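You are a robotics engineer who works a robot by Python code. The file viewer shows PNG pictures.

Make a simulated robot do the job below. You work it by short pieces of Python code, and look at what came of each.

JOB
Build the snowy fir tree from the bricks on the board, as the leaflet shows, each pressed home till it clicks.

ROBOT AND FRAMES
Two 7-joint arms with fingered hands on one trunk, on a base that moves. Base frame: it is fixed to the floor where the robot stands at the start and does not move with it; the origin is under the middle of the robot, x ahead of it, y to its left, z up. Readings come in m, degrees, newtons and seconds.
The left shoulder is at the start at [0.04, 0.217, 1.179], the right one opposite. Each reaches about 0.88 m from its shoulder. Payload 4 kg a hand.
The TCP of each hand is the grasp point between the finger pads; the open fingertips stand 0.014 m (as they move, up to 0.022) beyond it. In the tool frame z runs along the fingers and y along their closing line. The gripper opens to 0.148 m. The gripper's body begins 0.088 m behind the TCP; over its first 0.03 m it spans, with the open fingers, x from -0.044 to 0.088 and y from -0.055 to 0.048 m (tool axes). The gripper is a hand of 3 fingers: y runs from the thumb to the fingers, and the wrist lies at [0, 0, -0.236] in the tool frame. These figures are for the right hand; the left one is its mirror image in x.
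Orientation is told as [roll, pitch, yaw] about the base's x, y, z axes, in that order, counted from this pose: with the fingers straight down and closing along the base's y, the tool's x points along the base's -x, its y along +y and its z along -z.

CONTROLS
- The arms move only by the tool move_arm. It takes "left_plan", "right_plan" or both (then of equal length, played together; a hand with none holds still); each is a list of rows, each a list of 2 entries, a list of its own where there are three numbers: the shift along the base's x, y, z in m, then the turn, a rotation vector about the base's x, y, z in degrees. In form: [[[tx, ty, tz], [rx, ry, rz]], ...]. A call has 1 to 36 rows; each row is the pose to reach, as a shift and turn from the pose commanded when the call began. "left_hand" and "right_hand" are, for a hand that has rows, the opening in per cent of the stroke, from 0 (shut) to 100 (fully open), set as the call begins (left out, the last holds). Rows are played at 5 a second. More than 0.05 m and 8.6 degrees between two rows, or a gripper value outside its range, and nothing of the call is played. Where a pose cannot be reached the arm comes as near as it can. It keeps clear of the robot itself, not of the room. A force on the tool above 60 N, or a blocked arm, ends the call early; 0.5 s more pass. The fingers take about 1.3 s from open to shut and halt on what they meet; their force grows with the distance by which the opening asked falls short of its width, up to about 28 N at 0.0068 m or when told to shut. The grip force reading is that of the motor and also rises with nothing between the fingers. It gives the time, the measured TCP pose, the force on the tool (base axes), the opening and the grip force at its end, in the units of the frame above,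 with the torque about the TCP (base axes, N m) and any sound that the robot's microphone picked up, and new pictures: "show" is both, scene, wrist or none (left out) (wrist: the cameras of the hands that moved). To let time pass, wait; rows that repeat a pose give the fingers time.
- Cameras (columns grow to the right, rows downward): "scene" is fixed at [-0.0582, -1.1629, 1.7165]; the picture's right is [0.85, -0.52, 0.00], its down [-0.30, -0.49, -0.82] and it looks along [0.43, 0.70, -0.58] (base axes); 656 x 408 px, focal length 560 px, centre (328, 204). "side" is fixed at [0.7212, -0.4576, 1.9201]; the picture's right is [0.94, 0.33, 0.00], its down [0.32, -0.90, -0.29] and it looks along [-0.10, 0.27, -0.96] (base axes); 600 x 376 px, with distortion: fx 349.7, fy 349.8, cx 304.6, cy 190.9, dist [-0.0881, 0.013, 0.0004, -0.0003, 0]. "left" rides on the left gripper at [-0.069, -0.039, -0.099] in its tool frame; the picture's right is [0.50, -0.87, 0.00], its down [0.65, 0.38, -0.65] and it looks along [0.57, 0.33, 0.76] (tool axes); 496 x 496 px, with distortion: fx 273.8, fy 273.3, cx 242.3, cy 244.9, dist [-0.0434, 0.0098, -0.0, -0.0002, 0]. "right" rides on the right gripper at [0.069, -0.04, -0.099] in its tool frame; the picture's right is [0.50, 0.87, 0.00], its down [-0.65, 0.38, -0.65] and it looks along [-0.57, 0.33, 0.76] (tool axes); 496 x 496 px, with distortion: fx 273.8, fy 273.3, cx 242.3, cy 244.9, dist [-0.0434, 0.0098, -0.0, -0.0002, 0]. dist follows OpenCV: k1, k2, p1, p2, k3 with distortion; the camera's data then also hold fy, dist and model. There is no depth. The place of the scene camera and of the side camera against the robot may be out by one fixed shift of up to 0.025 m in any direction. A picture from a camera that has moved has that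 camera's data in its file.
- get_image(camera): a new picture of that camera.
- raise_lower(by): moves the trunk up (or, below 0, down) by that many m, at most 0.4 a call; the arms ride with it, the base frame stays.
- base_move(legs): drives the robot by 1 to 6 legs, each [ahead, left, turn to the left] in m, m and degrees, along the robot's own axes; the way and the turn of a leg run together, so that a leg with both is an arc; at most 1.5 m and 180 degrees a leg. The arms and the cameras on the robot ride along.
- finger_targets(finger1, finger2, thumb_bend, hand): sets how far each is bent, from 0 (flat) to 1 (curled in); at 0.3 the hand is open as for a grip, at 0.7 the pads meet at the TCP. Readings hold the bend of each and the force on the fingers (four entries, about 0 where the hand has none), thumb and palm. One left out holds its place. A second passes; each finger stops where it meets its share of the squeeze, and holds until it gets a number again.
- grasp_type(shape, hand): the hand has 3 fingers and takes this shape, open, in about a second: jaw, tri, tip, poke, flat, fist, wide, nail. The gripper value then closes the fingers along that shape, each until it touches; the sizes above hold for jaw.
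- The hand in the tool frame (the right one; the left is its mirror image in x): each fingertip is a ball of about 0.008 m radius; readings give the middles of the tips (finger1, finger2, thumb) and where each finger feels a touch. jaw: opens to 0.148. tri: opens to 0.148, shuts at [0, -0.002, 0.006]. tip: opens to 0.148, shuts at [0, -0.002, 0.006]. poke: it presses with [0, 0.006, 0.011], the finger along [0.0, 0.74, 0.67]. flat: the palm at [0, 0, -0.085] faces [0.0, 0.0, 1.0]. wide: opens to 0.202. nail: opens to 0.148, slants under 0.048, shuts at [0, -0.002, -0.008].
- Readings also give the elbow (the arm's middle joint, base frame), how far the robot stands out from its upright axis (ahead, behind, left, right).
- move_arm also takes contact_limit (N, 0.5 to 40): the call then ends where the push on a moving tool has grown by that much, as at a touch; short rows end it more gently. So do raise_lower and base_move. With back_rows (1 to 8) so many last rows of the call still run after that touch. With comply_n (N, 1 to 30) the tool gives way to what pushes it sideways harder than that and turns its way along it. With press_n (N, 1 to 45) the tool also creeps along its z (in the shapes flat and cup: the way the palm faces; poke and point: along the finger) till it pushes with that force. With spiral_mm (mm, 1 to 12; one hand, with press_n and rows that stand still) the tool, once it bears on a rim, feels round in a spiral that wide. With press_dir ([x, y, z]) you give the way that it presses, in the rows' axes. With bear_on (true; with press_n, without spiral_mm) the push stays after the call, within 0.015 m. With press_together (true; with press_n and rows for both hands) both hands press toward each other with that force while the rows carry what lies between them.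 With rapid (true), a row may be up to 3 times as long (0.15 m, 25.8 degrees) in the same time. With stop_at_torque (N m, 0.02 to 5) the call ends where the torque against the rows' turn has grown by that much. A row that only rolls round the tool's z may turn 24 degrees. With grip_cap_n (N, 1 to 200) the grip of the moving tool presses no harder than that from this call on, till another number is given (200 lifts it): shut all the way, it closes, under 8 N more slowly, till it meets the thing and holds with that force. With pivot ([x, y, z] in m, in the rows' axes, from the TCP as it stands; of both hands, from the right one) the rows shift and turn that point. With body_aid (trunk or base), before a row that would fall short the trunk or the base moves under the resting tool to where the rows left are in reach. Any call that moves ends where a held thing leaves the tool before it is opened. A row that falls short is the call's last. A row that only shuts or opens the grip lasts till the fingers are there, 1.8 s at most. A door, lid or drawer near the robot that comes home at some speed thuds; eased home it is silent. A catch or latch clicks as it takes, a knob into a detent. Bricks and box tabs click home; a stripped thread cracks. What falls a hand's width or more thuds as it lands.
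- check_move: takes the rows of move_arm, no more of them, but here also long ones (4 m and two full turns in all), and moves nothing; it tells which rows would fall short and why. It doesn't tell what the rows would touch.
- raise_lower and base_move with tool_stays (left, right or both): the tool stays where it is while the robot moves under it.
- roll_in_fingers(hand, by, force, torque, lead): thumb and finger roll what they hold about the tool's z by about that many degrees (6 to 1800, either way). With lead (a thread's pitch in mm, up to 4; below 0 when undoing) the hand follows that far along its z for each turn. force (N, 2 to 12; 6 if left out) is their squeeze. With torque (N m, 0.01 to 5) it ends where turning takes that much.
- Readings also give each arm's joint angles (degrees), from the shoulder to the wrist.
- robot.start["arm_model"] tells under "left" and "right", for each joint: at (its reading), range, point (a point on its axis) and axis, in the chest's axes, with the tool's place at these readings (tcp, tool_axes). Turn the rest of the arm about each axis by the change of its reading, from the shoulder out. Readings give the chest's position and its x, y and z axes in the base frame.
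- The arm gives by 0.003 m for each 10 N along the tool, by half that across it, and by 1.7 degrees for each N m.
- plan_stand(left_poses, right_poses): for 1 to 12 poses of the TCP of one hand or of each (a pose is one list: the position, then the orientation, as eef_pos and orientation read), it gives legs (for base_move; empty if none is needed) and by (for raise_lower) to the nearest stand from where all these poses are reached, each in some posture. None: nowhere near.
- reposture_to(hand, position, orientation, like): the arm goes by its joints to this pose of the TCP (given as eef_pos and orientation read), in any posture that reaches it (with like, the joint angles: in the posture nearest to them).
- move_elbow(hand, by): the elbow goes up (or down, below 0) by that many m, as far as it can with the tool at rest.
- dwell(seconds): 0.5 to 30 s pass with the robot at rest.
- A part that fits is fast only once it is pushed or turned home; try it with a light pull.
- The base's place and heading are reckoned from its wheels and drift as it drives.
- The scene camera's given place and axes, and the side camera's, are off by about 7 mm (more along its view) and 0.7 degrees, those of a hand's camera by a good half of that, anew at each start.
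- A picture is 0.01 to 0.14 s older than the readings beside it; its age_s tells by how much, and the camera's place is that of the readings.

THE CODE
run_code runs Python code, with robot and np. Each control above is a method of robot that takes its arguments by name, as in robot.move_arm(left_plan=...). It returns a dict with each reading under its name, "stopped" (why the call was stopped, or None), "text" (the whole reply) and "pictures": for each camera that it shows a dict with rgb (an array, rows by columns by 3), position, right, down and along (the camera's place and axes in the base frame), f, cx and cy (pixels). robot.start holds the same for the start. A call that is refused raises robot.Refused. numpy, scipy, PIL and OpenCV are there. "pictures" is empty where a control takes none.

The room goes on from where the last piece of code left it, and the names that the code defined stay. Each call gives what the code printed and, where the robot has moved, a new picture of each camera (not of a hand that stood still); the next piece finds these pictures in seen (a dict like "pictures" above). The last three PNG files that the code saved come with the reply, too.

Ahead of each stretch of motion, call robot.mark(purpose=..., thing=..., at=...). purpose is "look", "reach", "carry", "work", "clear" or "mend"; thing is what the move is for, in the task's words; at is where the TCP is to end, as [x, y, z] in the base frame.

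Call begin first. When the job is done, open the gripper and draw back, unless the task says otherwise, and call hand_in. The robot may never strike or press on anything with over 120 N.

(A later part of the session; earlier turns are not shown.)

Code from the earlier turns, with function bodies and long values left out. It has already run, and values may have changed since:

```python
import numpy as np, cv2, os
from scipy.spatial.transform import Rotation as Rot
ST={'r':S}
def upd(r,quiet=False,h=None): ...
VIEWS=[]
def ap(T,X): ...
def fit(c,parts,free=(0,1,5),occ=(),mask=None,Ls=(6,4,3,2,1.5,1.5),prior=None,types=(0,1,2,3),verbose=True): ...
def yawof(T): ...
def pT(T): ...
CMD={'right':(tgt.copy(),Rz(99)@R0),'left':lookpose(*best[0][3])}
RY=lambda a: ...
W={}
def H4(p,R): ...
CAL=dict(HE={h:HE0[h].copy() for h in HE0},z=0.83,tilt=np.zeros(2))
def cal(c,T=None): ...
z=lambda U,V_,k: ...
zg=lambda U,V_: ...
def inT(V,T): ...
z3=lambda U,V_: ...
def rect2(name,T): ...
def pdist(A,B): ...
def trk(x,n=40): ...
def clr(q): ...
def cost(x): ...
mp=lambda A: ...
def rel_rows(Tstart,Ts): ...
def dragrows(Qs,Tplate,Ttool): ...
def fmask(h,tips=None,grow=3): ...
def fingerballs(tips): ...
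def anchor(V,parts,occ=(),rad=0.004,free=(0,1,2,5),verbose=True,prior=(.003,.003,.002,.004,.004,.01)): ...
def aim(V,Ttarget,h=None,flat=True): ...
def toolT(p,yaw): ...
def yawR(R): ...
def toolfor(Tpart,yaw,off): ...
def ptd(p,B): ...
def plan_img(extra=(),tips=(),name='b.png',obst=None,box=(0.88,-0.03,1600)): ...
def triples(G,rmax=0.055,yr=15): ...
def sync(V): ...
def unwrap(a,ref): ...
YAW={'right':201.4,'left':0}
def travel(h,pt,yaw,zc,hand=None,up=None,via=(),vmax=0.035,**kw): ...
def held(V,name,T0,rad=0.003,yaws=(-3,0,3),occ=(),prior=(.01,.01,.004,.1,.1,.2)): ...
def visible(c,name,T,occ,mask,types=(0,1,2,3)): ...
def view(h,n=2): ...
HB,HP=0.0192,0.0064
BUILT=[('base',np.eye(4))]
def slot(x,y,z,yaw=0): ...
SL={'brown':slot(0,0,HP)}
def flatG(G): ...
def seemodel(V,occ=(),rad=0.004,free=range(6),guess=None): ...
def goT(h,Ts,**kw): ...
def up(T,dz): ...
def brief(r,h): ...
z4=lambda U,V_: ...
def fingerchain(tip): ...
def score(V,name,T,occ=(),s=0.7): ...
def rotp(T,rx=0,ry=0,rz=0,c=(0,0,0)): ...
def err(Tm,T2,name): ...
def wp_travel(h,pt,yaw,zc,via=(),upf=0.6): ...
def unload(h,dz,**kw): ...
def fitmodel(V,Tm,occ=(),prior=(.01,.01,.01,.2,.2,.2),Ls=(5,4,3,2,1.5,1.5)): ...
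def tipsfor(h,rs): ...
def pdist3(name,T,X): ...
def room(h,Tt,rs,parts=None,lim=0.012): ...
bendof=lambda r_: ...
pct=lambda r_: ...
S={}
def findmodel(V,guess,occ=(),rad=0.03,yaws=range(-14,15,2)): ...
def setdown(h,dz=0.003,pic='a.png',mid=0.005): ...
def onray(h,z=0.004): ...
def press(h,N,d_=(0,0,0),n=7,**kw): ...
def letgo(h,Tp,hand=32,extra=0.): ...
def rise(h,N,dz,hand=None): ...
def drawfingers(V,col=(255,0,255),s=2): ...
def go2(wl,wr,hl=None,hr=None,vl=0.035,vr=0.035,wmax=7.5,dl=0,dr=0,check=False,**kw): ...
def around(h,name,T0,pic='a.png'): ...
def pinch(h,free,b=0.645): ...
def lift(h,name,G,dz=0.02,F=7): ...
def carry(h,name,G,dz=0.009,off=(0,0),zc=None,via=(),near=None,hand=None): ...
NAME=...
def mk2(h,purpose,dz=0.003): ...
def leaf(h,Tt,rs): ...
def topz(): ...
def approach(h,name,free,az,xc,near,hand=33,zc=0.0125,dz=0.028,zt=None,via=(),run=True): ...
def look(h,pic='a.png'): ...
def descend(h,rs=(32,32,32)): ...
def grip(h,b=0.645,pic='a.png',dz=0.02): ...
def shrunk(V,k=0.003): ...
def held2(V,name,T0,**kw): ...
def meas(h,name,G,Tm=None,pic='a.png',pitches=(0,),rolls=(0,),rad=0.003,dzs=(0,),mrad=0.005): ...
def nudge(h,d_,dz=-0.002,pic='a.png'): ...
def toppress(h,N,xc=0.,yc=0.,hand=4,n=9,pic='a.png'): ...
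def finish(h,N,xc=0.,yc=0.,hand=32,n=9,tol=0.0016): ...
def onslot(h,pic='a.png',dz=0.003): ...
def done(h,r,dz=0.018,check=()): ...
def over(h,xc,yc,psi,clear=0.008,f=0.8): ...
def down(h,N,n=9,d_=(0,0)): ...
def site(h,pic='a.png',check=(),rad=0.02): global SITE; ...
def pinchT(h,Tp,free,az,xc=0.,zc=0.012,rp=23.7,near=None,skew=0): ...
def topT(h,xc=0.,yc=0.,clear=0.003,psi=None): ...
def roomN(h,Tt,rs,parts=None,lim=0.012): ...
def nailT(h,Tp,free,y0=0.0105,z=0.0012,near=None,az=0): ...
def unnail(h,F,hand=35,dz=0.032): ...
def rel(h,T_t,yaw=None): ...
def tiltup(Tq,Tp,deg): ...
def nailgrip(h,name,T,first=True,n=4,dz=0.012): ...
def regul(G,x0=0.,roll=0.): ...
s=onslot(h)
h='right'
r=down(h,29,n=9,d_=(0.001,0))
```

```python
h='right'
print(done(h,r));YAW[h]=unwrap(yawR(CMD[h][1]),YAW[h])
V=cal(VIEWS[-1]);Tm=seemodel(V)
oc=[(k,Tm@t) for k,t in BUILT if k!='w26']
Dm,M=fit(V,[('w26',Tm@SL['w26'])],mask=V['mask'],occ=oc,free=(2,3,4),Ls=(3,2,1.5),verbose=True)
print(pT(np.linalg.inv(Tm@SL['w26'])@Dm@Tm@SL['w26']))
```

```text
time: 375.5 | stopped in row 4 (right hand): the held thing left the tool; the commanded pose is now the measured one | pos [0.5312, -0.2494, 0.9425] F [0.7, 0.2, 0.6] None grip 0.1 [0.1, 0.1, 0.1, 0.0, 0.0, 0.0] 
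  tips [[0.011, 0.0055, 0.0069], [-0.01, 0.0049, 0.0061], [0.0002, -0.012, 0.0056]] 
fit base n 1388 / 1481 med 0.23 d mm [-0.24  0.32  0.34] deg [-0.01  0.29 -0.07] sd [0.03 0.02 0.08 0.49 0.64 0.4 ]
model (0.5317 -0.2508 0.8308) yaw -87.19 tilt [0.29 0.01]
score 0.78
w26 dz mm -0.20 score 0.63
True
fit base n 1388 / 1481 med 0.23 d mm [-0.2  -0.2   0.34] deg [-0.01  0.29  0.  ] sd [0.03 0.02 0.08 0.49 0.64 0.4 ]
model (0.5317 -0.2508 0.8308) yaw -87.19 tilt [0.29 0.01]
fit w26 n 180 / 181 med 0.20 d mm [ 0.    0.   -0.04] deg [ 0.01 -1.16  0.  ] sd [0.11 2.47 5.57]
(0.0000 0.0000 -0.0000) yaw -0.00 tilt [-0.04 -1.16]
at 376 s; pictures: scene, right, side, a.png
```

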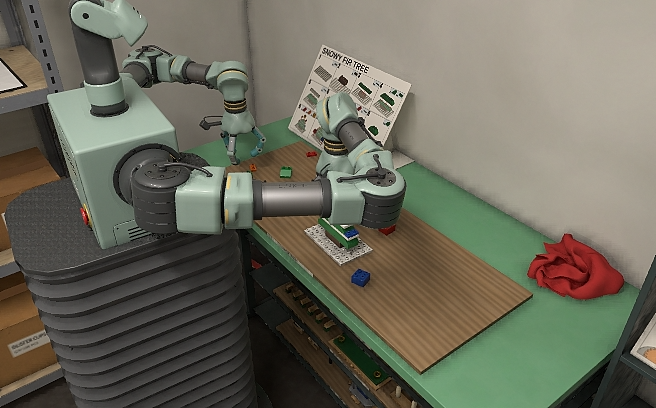

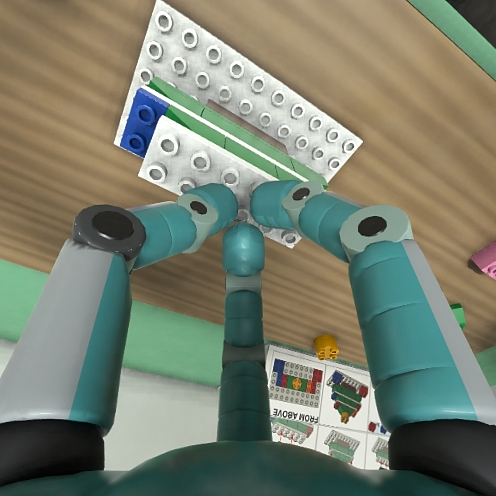

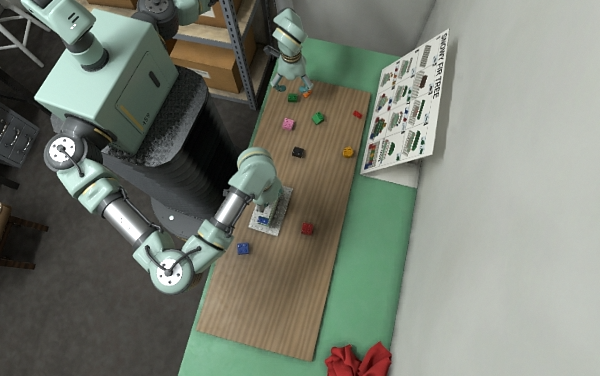

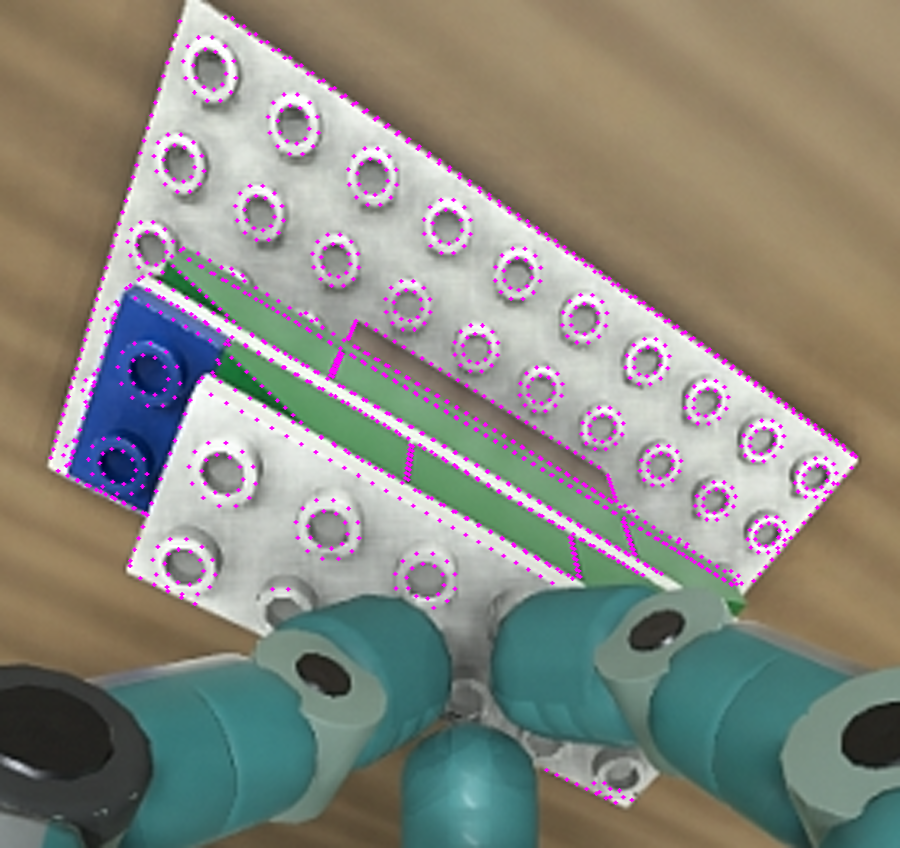

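```python
for r_ in (10.7,24,32,42):
    t=tipsfor('right',(r_,r_,r_))[2]
    B=fingerballs([t]);print(r_,[(round(-b[0][1]*1e3),round(b[0][2]*1e3),round(b[1]*1e3,1)) for b in B])
print(CAL['HE']['right'][:3,3],CAL['HE']['left'][:3,3])
print(ST['r']['right_elbow'],ST['r']['left_elbow'],ST['r']['right_joints'] if 'right_joints' in ST['r'] else [k for k in ST['r']])
```

```text
10.7 [(38, -90, np.float64(10.5)), (40, -84, np.float64(10.6)), (41, -78, np.float64(10.6)), (43, -72, np.float64(10.7)), (44, -66, np.float64(10.8)), (46, -60, np.float64(10.8)), (48, -54, np.float64(10.9)), (49, -48, np.float64(10.9)), (51, -42, np.float64(11.0)), (51, -42, np.float64(11.0)), (48, -38, np.float64(11.0)), (45, -35, np.float64(11.0)), (42, -31, np.float64(11.0)), (39, -27, np.float64(11.0)), (35, -23, np.float64(11.0)), (32, -19, np.float64(11.0)), (29, -15, np.float64(11.0)), (26, -11, np.float64(11.0)), (26, -11, np.float64(11.8)), (24, -9, np.float64(11.6)), (22, -7, np.float64(11.4)), (20, -5, np.float64(11.2)), (18, -4, np.float64(11.0)), (17, -2, np.float64(10.9)), (15, 0, np.float64(10.7)), (13, 2, np.float64(10.5)), (11, 4, np.float64(10.3))]
24 [(38, -90, np.float64(10.5)), (40, -84, np.float64(10.6)), (42, -78, np.float64(10.6)), (44, -73, np.float64(10.7)), (47, -67, np.float64(10.8)), (49, -61, np.float64(10.8)), (51, -55, np.float64(10.9)), (53, -49, np.float64(10.9)), (55, -44, np.float64(11.0)), (55, -44, np.float64(11.0)), (53, -40, np.float64(11.0)), (51, -36, np.float64(11.0)), (48, -32, np.float64(11.0)), (46, -28, np.float64(11.0)), (44, -24, np.float64(11.0)), (41, -20, np.float64(11.0)), (39, -17, np.float64(11.0)), (37, -13, np.float64(11.0)), (37, -13, np.float64(11.8)), (35, -11, np.float64(11.6)), (34, -8, np.float64(11.4)), (32, -6, np.float64(11.2)), (30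, -4, np.float64(11.0)), (29, -2, np.float64(10.9)), (27, 0, np.float64(10.7)), (26, 2, np.float64(10.5)), (24, 4, np.float64(10.3))]
32 [(38, -90, np.float64(10.5)), (40, -84, np.float64(10.6)), (43, -79, np.float64(10.6)), (45, -73, np.float64(10.7)), (48, -67, np.float64(10.8)), (50, -62, np.float64(10.8)), (53, -56, np.float64(10.9)), (55, -50, np.float64(10.9)), (58, -45, np.float64(11.0)), (58, -45, np.float64(11.0)), (56, -41, np.float64(11.0)), (54, -37, np.float64(11.0)), (52, -33, np.float64(11.0)), (50, -29, np.float64(11.0)), (49, -25, np.float64(11.0)), (47, -21, np.float64(11.0)), (45, -17, np.float64(11.0)), (43, -14, np.float64(11.0)), (43, -14, np.float64(11.8)), (42, -11, np.float64(11.6)), (40, -9, np.float64(11.4)), (39, -7, np.float64(11.2)), (38, -5, np.float64(11.0)), (36, -2, np.float64(10.9)), (35, 0, np.float64(10.7)), (33, 2, np.float64(10.5)), (32, 4, np.float64(10.3))]
42 [(38, -90, np.float64(10.5)), (41, -84, np.float64(10.6)), (44, -79, np.float64(10.6)), (46, -73, np.float64(10.7)), (49, -68, np.float64(10.8)), (52, -62, np.float64(10.8)), (55, -57, np.float64(10.9)), (57, -51, np.float64(10.9)), (60, -46, np.float64(11.0)), (60, -46, np.float64(11.0)), (59, -42, np.float64(11.0)), (58, -38, np.float64(11.0)), (57, -34, np.float64(11.0)), (55, -30, np.float64(11.0)), (54, -26, np.float64(11.0)), (53, -22, np.float64(11.0)), (52, -19, np.float64(11.0)), (51, -15, np.float64(11.0)), (51, -15, np.float64(11.8)), (50, -12, np.float64(11.6)), (48, -10, np.float64(11.4)), (47, -8, np.float64(11.2)), (46, -5, np.float64(11.0)), (45, -3, np.float64(10.9)), (44, 0, np.float64(10.7)), (43, 2, np.float64(10.5)), (42, 4, np.float64(10.3))]
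[ 0.0616 -0.0362 -0.0955] [-0.0719 -0.0447 -0.1025]
[0.4449, -0.5144, 1.1463] [0.294, 0.3813, 1.1324] ['stopped', 'text', 'time', 'left_eef_pos', 'left_orientation', 'left_force', 'left_ft_torque', 'left_width', 'left_grip_force', 'left_shape', 'left_bend', 'left_finger forces', 'left_fingertips', 'left_joint angles', 'left_elbow', 'right_eef_pos', 'right_orientation', 'right_force', 'right_ft_torque', 'right_width', 'right_grip_force', 'right_shape', 'right_bend', 'right_finger forces', 'right_fingertips', 'right_joint angles', 'right_elbow', "right joints allow a turn about the tool's z of", 'trunk travel left (down, up)', 'robot x, y, heading', 'stands out', 'chest position', 'chest axes', 'stopped in row 4 (right hand)', 'pictures']
at 376 s; pictures: none, as the robot has not moved
```

```python
full=[(n,SL[n]) for n in SL if n not in('red22','blue22')]
def leanT(Tq,c_,axis,deg):
    Rl=Rot.from_rotvec(np.array(axis,float)*np.radians(deg)).as_matrix();return H4(c_-Rl@c_,Rl)@Tq
def minroom(h,Tt,rs,parts):
    o={}
    for f,n,d_ in room(h,Tt,rs,parts=parts,lim=0.02):
        if f not in o or d_<o[f][1]: o[f]=(n,float(d_))
    return o
for nm in('blue22',):
  for xc in(-0.001,0.003,0.006):
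    for deg in(0,8,12,16,20):
        Tp=SL[nm];Tq,psi=pinchT('right',Tp,'finger1',-90,xc,zc=0.013,near=0)
        c_=Tp[:3,3]+[0,-xc,0.013];Tl=leanT(Tq,c_,(1,0,0),deg)
        tp=ap(Tl,tipsfor('right',(32,23.7,23.7)))*1e3
        print(nm,xc,deg,minroom('right',Tl,(32,23.7,23.7),full),minroom('right',Tl,(32,32,32),full),tp[0].round(1))
print('press')
for dxy in((0,0),(0.002,-0.002)):
  for a1 in(170,180,190,270):
    for deg in(0,6,10):
        Tp=SL['blue22'];Tq=H4(Tp[:3,3]+[dxy[0],dxy[1],HB+0.004+0.0135],RY(a1-270));c_=Tq[:3,3]-[0,0,0.006]
        Tl=leanT(Tq,c_,(1,0,0),deg);print(dxy,a1,deg,minroom('right',Tl,(10,10,10),full))
```

```text
blue22 -0.001 0 {'finger2': ('slopeD', -10.3), 'thumb': ('g28', 16.5)} {'finger2': ('g22', -12.0)} [ 64.  -74.8  19.4]
blue22 -0.001 8 {'finger2': ('g22', -3.6), 'thumb': ('g28', 16.6)} {'finger2': ('g22', -4.8)} [ 64.  -74.4  13.3]
blue22 -0.001 12 {'finger2': ('g22', 0.0), 'thumb': ('g28', 16.7)} {'finger2': ('g24', -1.3)} [ 64.  -73.9  10.3]
blue22 -0.001 16 {'finger2': ('g24', 3.1), 'thumb': ('g28', 16.8)} {'finger2': ('g24', 0.2)} [ 64.  -73.2   7.3]
blue22 -0.001 20 {'finger2': ('g24', 4.5), 'thumb': ('g28', 16.9)} {'finger2': ('g24', 1.7)} [ 64.  -72.2   4.4]
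blue22 0.003 0 {'finger2': ('g22', -6.7), 'thumb': ('g28', 19.0)} {'finger2': ('g22', -8.0)} [ 64.  -78.9  19.4]
blue22 0.003 8 {'finger2': ('g22', 0.4), 'thumb': ('g28', 19.2)} {'finger2': ('g22', -0.8)} [ 64.  -78.4  13.3]
blue22 0.003 12 {'finger2': ('g22', 4.0), 'thumb': ('g28', 19.3)} {'finger2': ('g24', 2.7)} [ 64.  -77.9  10.3]
blue22 0.003 16 {'finger2': ('g24', 7.1), 'thumb': ('g28', 19.4)} {'finger2': ('g24', 4.2)} [ 64.  -77.2   7.3]
blue22 0.003 20 {'finger2': ('g24', 8.5), 'thumb': ('g28', 19.4)} {'finger2': ('g24', 5.7)} [ 64.  -76.2   4.4]
blue22 0.006 0 {'finger2': ('g22', -3.7)} {'finger2': ('g22', -5.0)} [ 64.  -81.9  19.4]
blue22 0.006 8 {'finger2': ('g22', 3.4)} {'finger2': ('g22', 2.2)} [ 64.  -81.4  13.3]
blue22 0.006 12 {'finger2': ('g22', 7.0)} {'finger2': ('g24', 5.7)} [ 64.  -80.9  10.3]
blue22 0.006 16 {'finger2': ('g24', 10.1)} {'finger2': ('g24', 7.2)} [ 64.  -80.2   7.3]
blue22 0.006 20 {'finger2': ('g24', 11.5)} {'finger2': ('g24', 8.7)} [ 64.  -79.2   4.4]
press
(0, 0) 170 0 {'finger1': ('slopeB', 0.8), 'finger2': ('slopeB', 16.3), 'thumb': ('w26', -2.8)}
(0, 0) 170 6 {'finger1': ('slopeB', 1.1), 'finger2': ('g28', 16.5), 'thumb': ('w26', 2.3)}
(0, 0) 170 10 {'finger1': ('slopeB', 1.3), 'finger2': ('g28', 16.5), 'thumb': ('w28', 3.8)}
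(0, 0) 180 0 {'finger1': ('slopeB', -1.3), 'finger2': ('slopeB', 15.9), 'thumb': ('w28', 5.2)}
(0, 0) 180 6 {'finger1': ('slopeB', -1.0), 'finger2': ('slopeB', 16.0), 'thumb': ('slopeB', 6.9)}
(0, 0) 180 10 {'finger1': ('slopeB', -0.7), 'finger2': ('slopeB', 16.0), 'thumb': ('slopeB', 7.0)}
(0, 0) 190 0 {'finger1': ('slopeB', -3.2), 'finger2': ('slopeB', 15.2), 'thumb': ('slopeB', 8.4)}
(0, 0) 190 6 {'finger1': ('w28', -3.4), 'finger2': ('g28', 15.4), 'thumb': ('slopeB', 8.6)}
(0, 0) 190 10 {'finger1': ('w28', -3.6), 'finger2': ('slopeB', 15.4), 'thumb': ('slopeB', 8.7)}
(0, 0) 270 0 {'finger1': ('slopeC', -14.9), 'finger2': ('slopeB', 4.7), 'thumb': ('slopeB', 16.7)}
(0, 0) 270 6 {'finger1': ('slopeC', -14.1), 'finger2': ('slopeB', 4.9), 'thumb': ('slopeB', 16.8)}
(0, 0) 270 10 {'finger1': ('slopeC', -10.6), 'finger2': ('slopeB', 5.0), 'thumb': ('g28', 16.9)}
(0.002, -0.002) 170 0 {'finger1': ('slopeB', 3.5), 'finger2': ('slopeB', 18.6), 'thumb': ('w26', -0.8)}
(0.002, -0.002) 170 6 {'finger1': ('slopeB', 3.9), 'finger2': ('g28', 18.8), 'thumb': ('w26', 4.3)}
(0.002, -0.002) 170 10 {'finger1': ('slopeB', 4.2), 'finger2': ('g28', 18.8), 'thumb': ('w28', 5.8)}
(0.002, -0.002) 180 0 {'finger1': ('slopeB', 1.1), 'finger2': ('slopeB', 18.3), 'thumb': ('w28', 7.2)}
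(0.002, -0.002) 180 6 {'finger1': ('w28', 1.8), 'finger2': ('slopeB', 18.4), 'thumb': ('slopeB', 8.9)}
(0.002, -0.002) 180 10 {'finger1': ('w28', 1.9), 'finger2': ('slopeB', 18.4), 'thumb': ('slopeB', 9.0)}
(0.002, -0.002) 190 0 {'finger1': ('w28', -1.1), 'finger2': ('slopeB', 17.7), 'thumb': ('slopeB', 10.4)}
(0.002, -0.002) 190 6 {'finger1': ('w28', -1.4), 'finger2': ('slopeB', 17.8), 'thumb': ('slopeB', 10.6)}
(0.002, -0.002) 190 10 {'finger1': ('w28', -1.3), 'finger2': ('g28', 17.9), 'thumb': ('slopeB', 10.7)}
(0.002, -0.002) 270 0 {'finger1': ('w26', -14.6), 'finger2': ('slopeB', 7.5), 'thumb': ('slopeB', 18.8)}
(0.002, -0.002) 270 6 {'finger1': ('slopeC', -12.1), 'finger2': ('slopeB', 7.7), 'thumb': ('slopeB', 18.9)}
(0.002, -0.002) 270 10 {'finger1': ('slopeC', -8.6), 'finger2': ('slopeB', 7.8), 'thumb': ('slopeB', 18.9)}
at 376 s; pictures: none, as the robot has not moved
```

```python
g=S['leftg'];print(g)
Tgr,psi=pinchT('left',W['slopeA'],g['free'],g['az'],g['xc'],zc=g['zc'],near=196);Th=up(Tgr,0.028)
print(pT(Tgr),psi,room('left',Tgr,(32,32,32)),room('left',up(Tgr,0.012),(60,60,60)))
p0=CMD['right'][0]
wr=[(p0+[0,-0.012,0.012],RY(YAW['right']+3)),((0.518,-0.37,0.962),RY(45)),((0.50,-0.50,0.935),RY(87.5))]
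wl=[(Th[:3,3],Th[:3,:3])]
a,b=go2(wl,wr,check=True,dl=7)
```

```text
{'name': 'slopeA', 'free': 'thumb', 'az': 0, 'xc': -0.003, 'zc': 0.0128, 'psi': np.float64(195.96208762671597)}
(0.4570 0.1521 0.8484) yaw 15.96 tilt [0. 0.] 195.96208762671597 [('finger1', 'slopeA', np.float64(2.4)), ('finger2', 'slopeA', np.float64(2.4))] []
14 every row is in reach
left fingertips at the last pose, as now bent (base frame): [[0.435, 0.128, 0.883], [0.491, 0.144, 0.883], [0.449, 0.185, 0.883]]
right fingertips at the last pose, as now bent (base frame): [[0.493, -0.512, 0.928], [0.495, -0.491, 0.928], [0.512, -0.502, 0.928]]
at 376 s; pictures: scene, side
```

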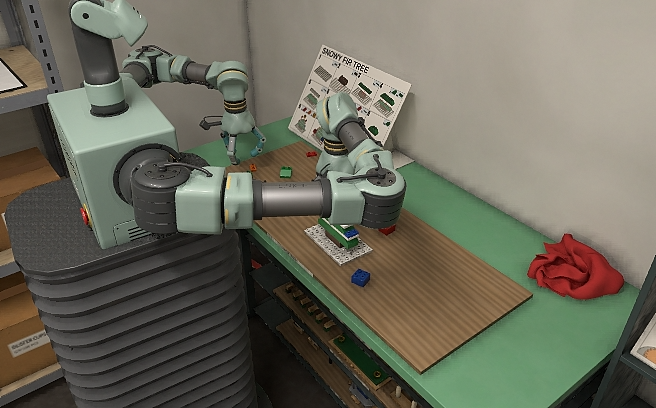

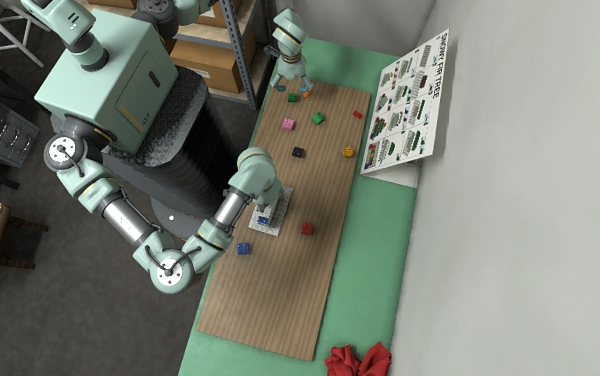

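```python
robot.mark(purpose='reach',thing=NAME['slopeA'],at=[float(x) for x in Tgr[:3,3]])
r=robot.grasp_type(shape='jaw',hand='left');upd(r,True)
r=go2(wl,wr,hl=33,dl=7);YAW['left']=psi;YAW['right']=87.5
T=look('left')
```

```text
time: 380.3 | pos [0.4582, 0.1521, 0.8771] F [-0.3, -1.2, -0.6] None grip 0.1 [0.0, 0.0, 0.0, 0.0, 0.1, 0.0] 
  tips [[-0.0283, 0.0152, 0.0059], [0.028, 0.0168, 0.0066], [0.0009, -0.0319, 0.0064]] 
time: 380.3 | pos [0.4995, -0.503, 0.9338] F [0.4, -0.7, 1.0] None grip 0.1 [0.0, 0.1, 0.0, 0.1, 0.0, 0.0] 
  tips [[0.0096, 0.0056, 0.0068], [-0.01, 0.0049, 0.0061], [0.0002, -0.012, 0.0056]] 
fit slopeA n 102 / 128 med 0.33 d mm [-0.11  0.4   0.  ] deg [ 0.    0.   -0.67] sd [0.08 0.08 6.91]
fit slopeA n 104 / 128 med 0.14 d mm [-0.87  0.52  1.67] deg [ 0.    0.   -0.18] sd [0.24 0.1  0.37 5.42]
(0.4588 0.1415 0.8313) yaw 105.11 tilt [-0.08  0.08] (-0.0012 0.0104 0.0476) yaw -89.08 tilt [ 0.04 -0.07] score 0.61
at 380 s; pictures: scene, right, left, side, a.png
```

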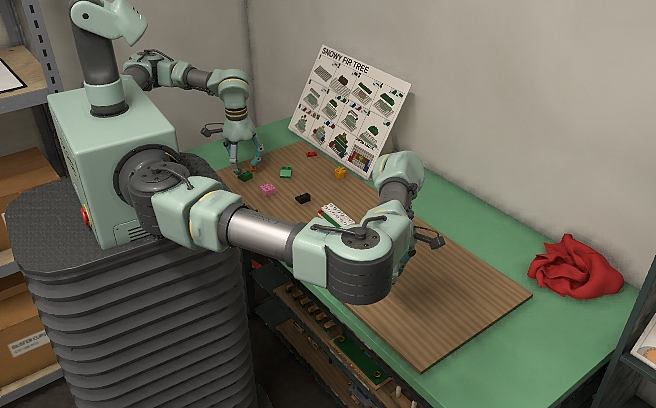

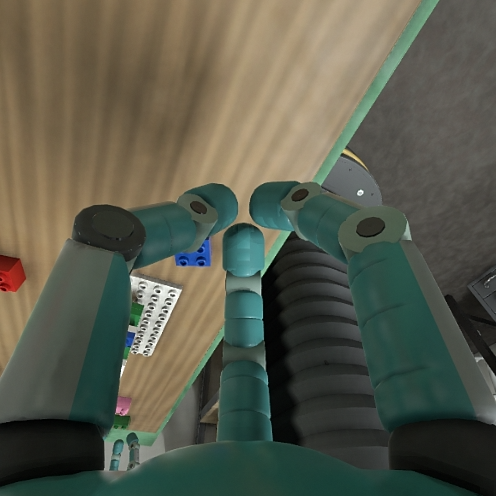

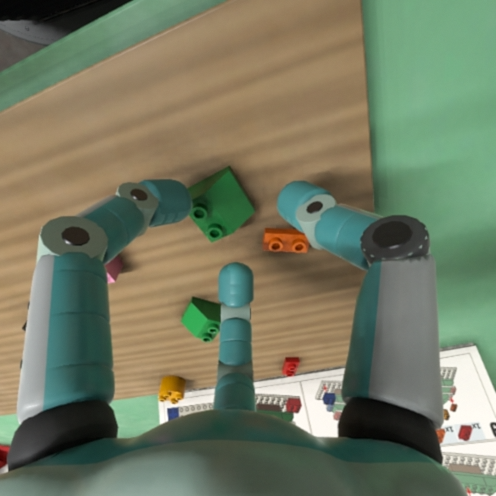

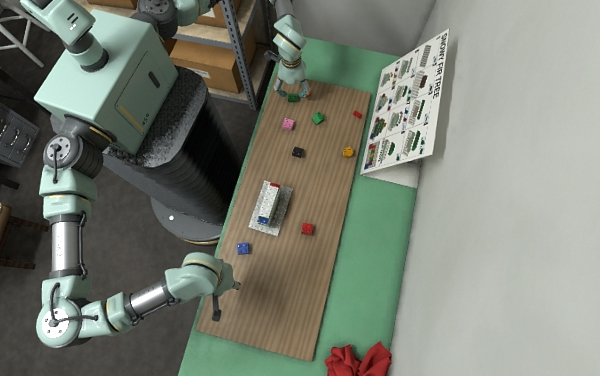

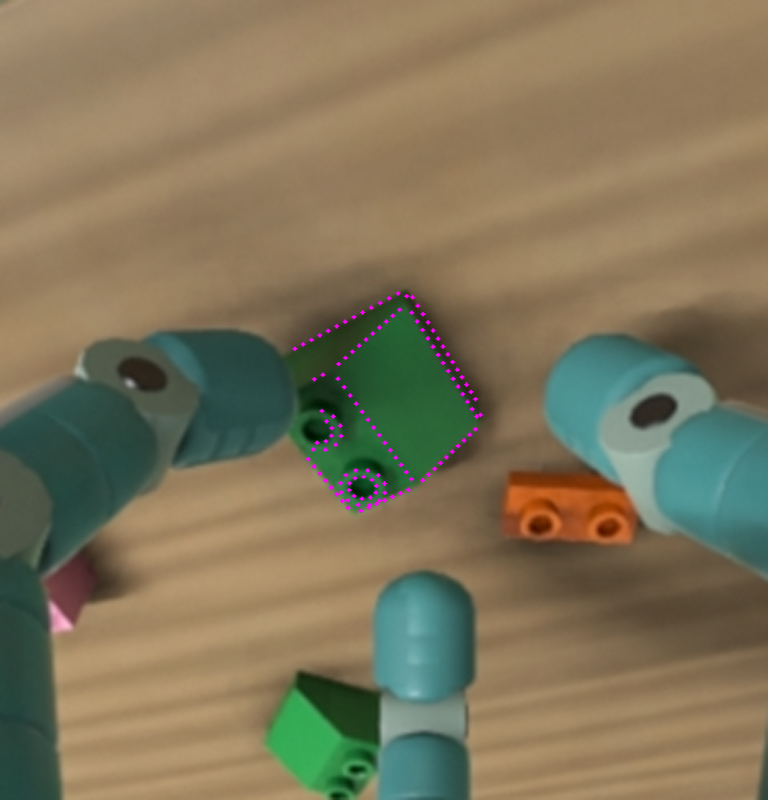

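```python
h='left'
r=descend(h)
G=grip(h,b=0.64)
```

```text
time: 381.7 | pos [0.4589, 0.1515, 0.8475] F [-0.3, -0.6, -0.3] None grip 0.1 [0.0, 0.1, 0.0, 0.1, 0.1, 0.0] 
  tips [[-0.0283, 0.0152, 0.0059], [0.028, 0.0168, 0.0066], [0.0009, -0.0319, 0.0064]] 
fit slopeA n 116 / 142 med 0.16 d mm [ 0.84 -0.37 -0.98] deg [0.  0.  0.2] sd [0.19 0.09 0.24 4.43]
(0.4581 0.1417 0.8303) yaw 105.32 tilt [-0.08  0.08] (-0.0012 0.0097 0.0180) yaw -90.31 tilt [0.02 0.04] 0.64
[[-5.3, 27.2, 12.1], [-7.2, -29.1, 11.4], [41.6, -2.3, 11.6]]
time: 382.9 | pos [0.4584, 0.1519, 0.8486] F [-0.6, 0.0, 2.9] [-0.06, -0.32, 1.74] grip 14.4 [15.1, 14.5, 0.0, 0.0, 0.1, 0.0] 
  tips [[-0.0214, 0.0096, 0.0079], [0.0216, 0.0101, 0.0081], [0.0009, -0.0319, 0.0064]] [[-0.0156, 0.0104, 0.0071], [0.0162, 0.0099, 0.0073], None]
[0.61, 0.61, 0.57]
[np.float64(0.63), np.float64(0.63)]
slopeA (0.4616 0.1468 0.8298) yaw 104.93 tilt [-0.22 -0.44] | in tool (0.0009 0.0061 0.0189) yaw -89.90 tilt [-0.35  0.48]
tips on part [[-3.4, 22.3, 11.2], [-3.9, -20.7, 10.7], [38.1, 0.0, 12.2]]
time: 384.1 | pos [0.459, 0.1507, 0.8693] F [0.1, 0.6, 0.1] None grip 14.7 [14.4, 14.3, 0.1, 0.1, 0.1, 0.1] 
  tips [[-0.0202, 0.0106, 0.0083], [0.0207, 0.0125, 0.0083], [0.0009, -0.0319, 0.0064]] [[-0.0154, 0.0112, 0.0073], [0.0164, 0.0117, 0.008], None]
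[np.float64(0.57), np.float64(0.57), np.float64(0.57)]
slopeA (0.4607 0.1447 0.8497) yaw 103.72 tilt [-0.4   0.72] | in tool (0.0008 0.0079 0.0191) yaw -88.66 tilt [-0.11 -0.74]
tips on part [[-3.4, 20.9, 10.8], [-4.3, -20.0, 10.7], [39.6, 0.8, 13.2]]
at 384 s; pictures: scene, left, side, a.png
```

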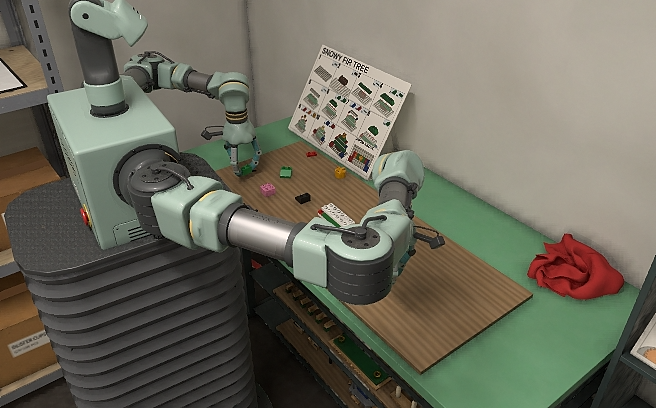

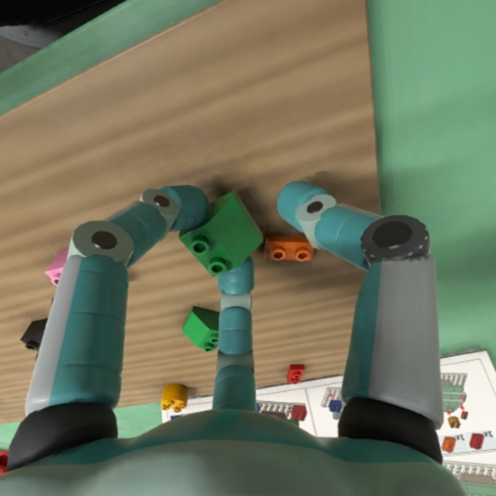

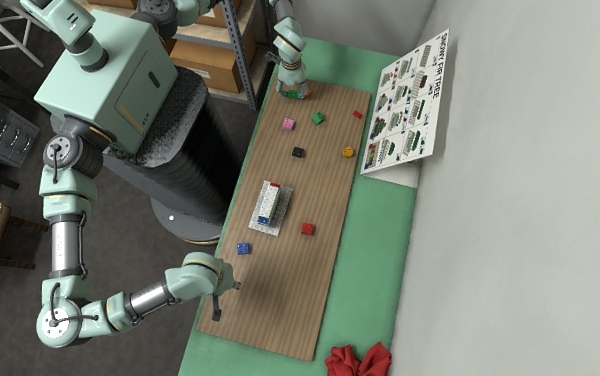

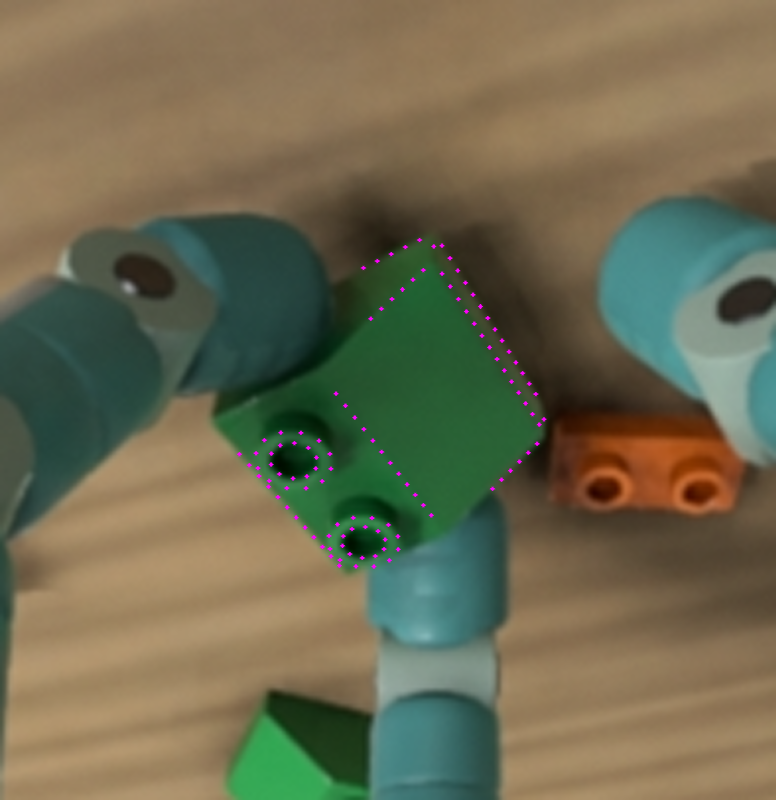

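```python
h='left'
r=carry(h,'slopeA',G,dz=0.009)
s=meas(h,'slopeA',G,mrad=0.006)
```

```text
15 rows, yaw 195 -> 184 zc 0.95 every row is in reach
time: 388.2 | pos [0.53, -0.2295, 0.9429] F [0.2, 0.3, -0.2] None grip 14.8 [14.2, 14.2, 0.1, 0.0, 0.0, 0.0] 
  tips [[-0.0202, 0.0106, 0.0083], [0.0207, 0.0125, 0.0083], [0.0009, -0.0319, 0.0064]] [[-0.0158, 0.0111, 0.008], [0.0165, 0.0122, 0.0086], None]
fit base n 1357 / 1509 med 0.25 d mm [-0.14  0.6  -0.11] deg [ 0.09  0.19 -0.02] sd [0.04 0.03 0.09 0.67 0.77 0.52]
model (0.5301 -0.2517 0.8304) yaw -87.21 tilt [ 0.19 -0.09]
[np.float64(0.62)]
slopeA (0.5305 -0.2361 0.9230) yaw 92.10 tilt [0.77 0.04] | in tool (0.0006 0.0080 0.0191) yaw -87.90 tilt [ 0.66 -0.9 ]
tips on part [[-3.5, 20.8, 10.5], [-3.9, -20.1, 10.9], [39.7, 1.3, 13.3]]
off slot (-0.0003 -0.0009 0.0094) yaw -0.69 tilt [ 0.11 -0.59]
at 388 s; pictures: scene, left, side, a.png
```

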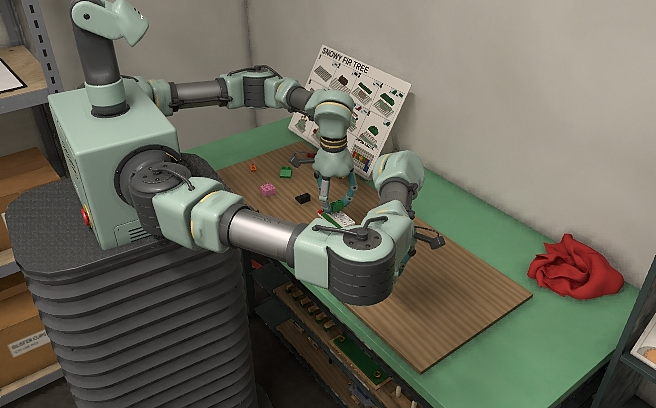

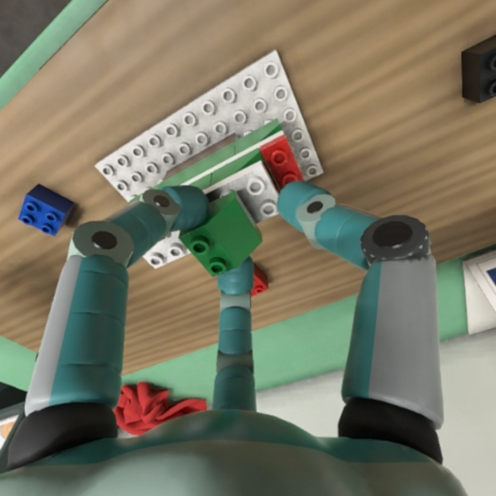

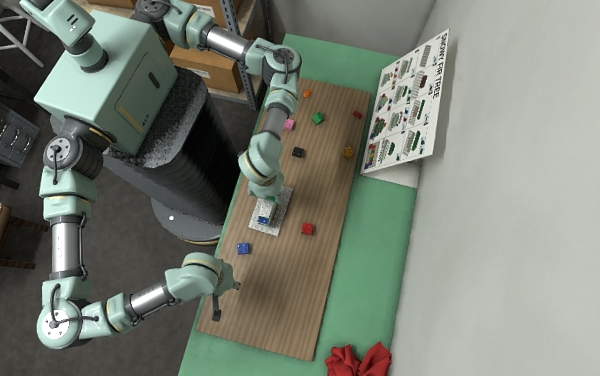

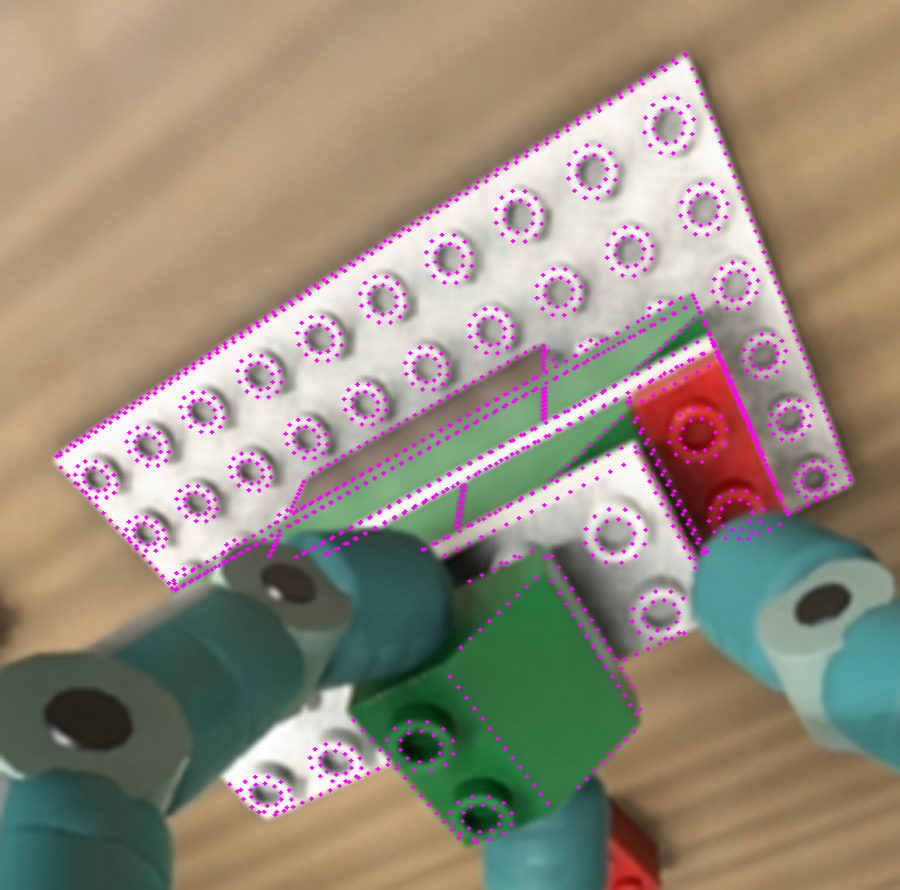

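```python
h='left'
mk2(h,'carry');s=setdown(h,dz=0.0022)
```

```text
time: 389.6 | pos [0.5289, -0.2287, 0.9367] F [0.1, -0.2, 2.0] None grip 14.2 [14.7, 13.7, 0.0, 0.0, 0.0, 0.0] 
  tips [[-0.0202, 0.0106, 0.0083], [0.0207, 0.0125, 0.0083], [0.0009, -0.0319, 0.0064]] [[-0.0157, 0.0123, 0.0074], [0.0159, 0.0115, 0.0082], None]
fit base n 1285 / 1450 med 0.27 d mm [-0.01  0.47  0.25] deg [-0.06  0.16  0.06] sd [0.04 0.03 0.09 0.71 0.8  0.53]
model (0.5293 -0.2521 0.8306) yaw -87.15 tilt [ 0.36 -0.03]
[np.float64(0.57)]
slopeA (0.5288 -0.2358 0.9172) yaw 92.66 tilt [ 0.3  -0.27] | in tool (0.0006 0.0080 0.0188) yaw -87.93 tilt [ 0.42 -0.41]
tips on part [[-3.4, 20.8, 10.4], [-3.8, -20.2, 10.7], [39.8, 1.3, 12.7]]
off slot (0.0003 0.0002 0.0034) yaw -0.19 tilt [-0.24  0.07]
at 390 s; pictures: scene, left, side, a.png
```

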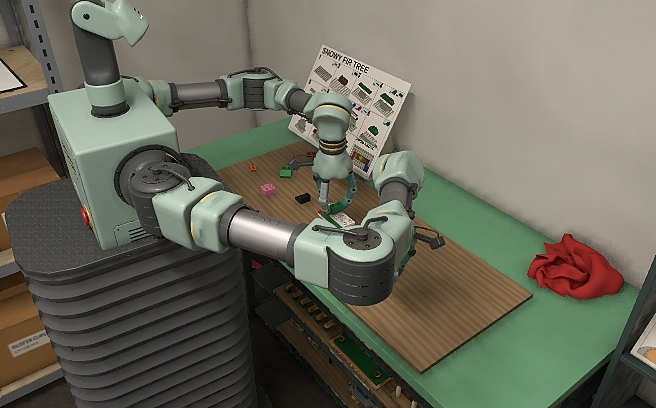

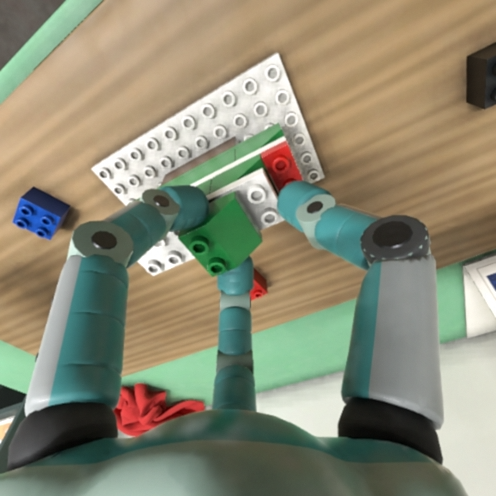

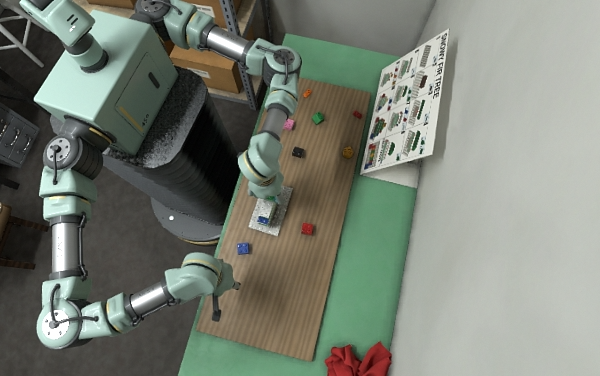

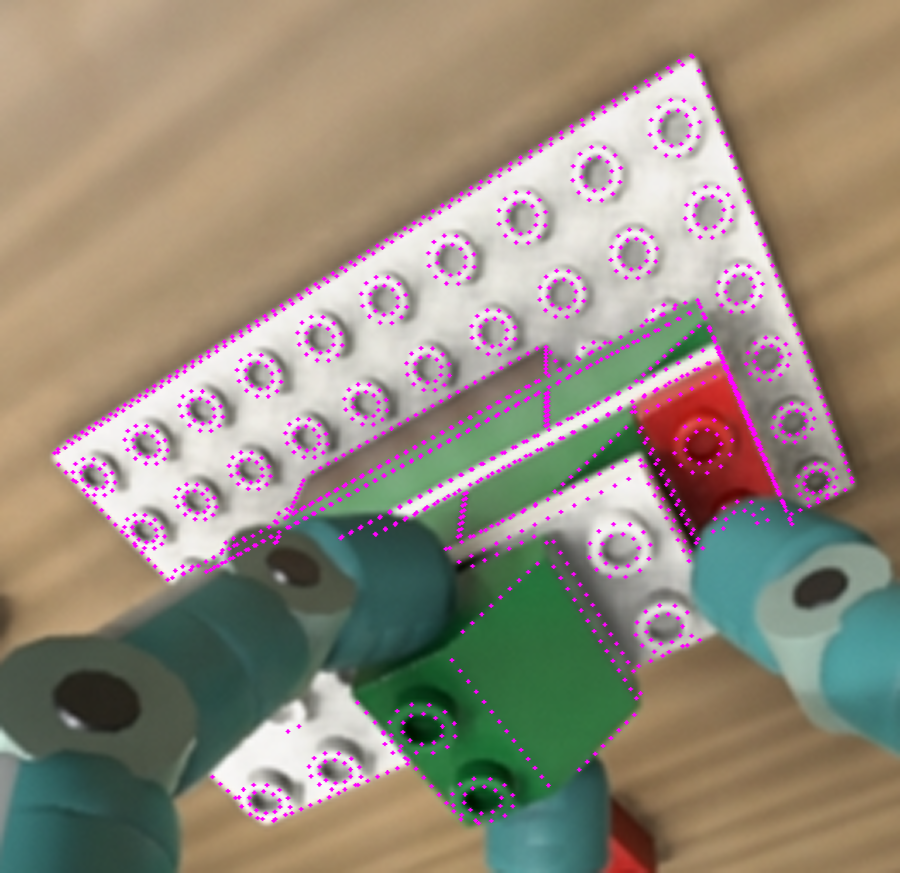

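```python
h='left'
r=finish(h,18,xc=-0.0025,hand=35)
ok=done(h,r)
if ok: YAW[h]=unwrap(yawR(CMD[h][1]),YAW[h])
```

```text
time: 392.2 | pos [0.5297, -0.2387, 0.9605] F [0.7, -0.2, 0.2] None grip 0.0 [0.0, 0.0, 0.0, 0.1, 0.0, 0.0] 
  tips [[-0.0305, 0.0169, 0.0058], [0.0289, 0.0175, 0.0067], [0.0002, -0.0339, 0.0071]] 
fit base n 1395 / 1580 med 0.23 d mm [-0.12  0.7  -0.23] deg [ 0.01 -0.04 -0.05] sd [0.04 0.03 0.1  0.66 0.71 0.51]
model (0.5299 -0.2518 0.8304) yaw -87.20 tilt [ 0.32 -0.04]
[np.float64(0.62)]
slopeA (0.5295 -0.2357 0.9165) yaw 92.67 tilt [ 0.78 -0.75] | in tool (0.0000 -0.0016 0.0440) yaw -89.52 tilt [0.93 0.66]
tips on part [[-18.3, 31.0, 37.9], [-18.4, -28.4, 38.0], [32.8, 0.7, 36.5]]
off slot (0.0002 0.0001 0.0029) yaw -0.12 tilt [-0.73 -0.43]
time: 394.2 | pos [0.5313, -0.2395, 0.9621] F [0.1, 0.2, 1.1] None grip 0.0 [0.0, 0.1, 0.0, 0.0, 0.0, 0.0] 
  tips [[-0.0095, 0.0051, 0.0059], [0.0093, 0.0052, 0.0068], [-0.0006, -0.0118, 0.0056]] 
time: 396.6 | heard: click | pos [0.5304, -0.2402, 0.9535] F [0.5, 1.7, 19.0] [-0.23, -0.15, 15.38] grip 0.1 [7.4, 10.8, 0.0, 0.0, 0.0, 0.1] 
  tips [[-0.0092, 0.0046, 0.0058], [0.0081, 0.0049, 0.006], [-0.0006, -0.0118, 0.0056]] [[-0.0075, 0.0015, 0.0139], [0.0078, 0.0041, 0.0142], None]
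time: 398.1 | pos [0.5304, -0.2407, 0.9711] F [0.7, -0.3, 0.0] None grip 0.0 [0.0, 0.0, 0.2, 0.0, 0.0, 0.0] 
  tips [[-0.0091, 0.005, 0.0058], [0.0097, 0.0047, 0.0075], [-0.0006, -0.0118, 0.0056]] 
fit base n 1616 / 1854 med 0.25 d mm [ 0.21  0.62 -0.23] deg [-0.06  0.27  0.83] sd [0.04 0.03 0.11 0.6  0.64 0.48]
model (0.5306 -0.2515 0.8303) yaw -87.36 tilt [0.26 0.06]
score 0.68
slopeA dz mm -0.19 score 0.45
at 398 s; pictures: scene, left, side, a.png
```

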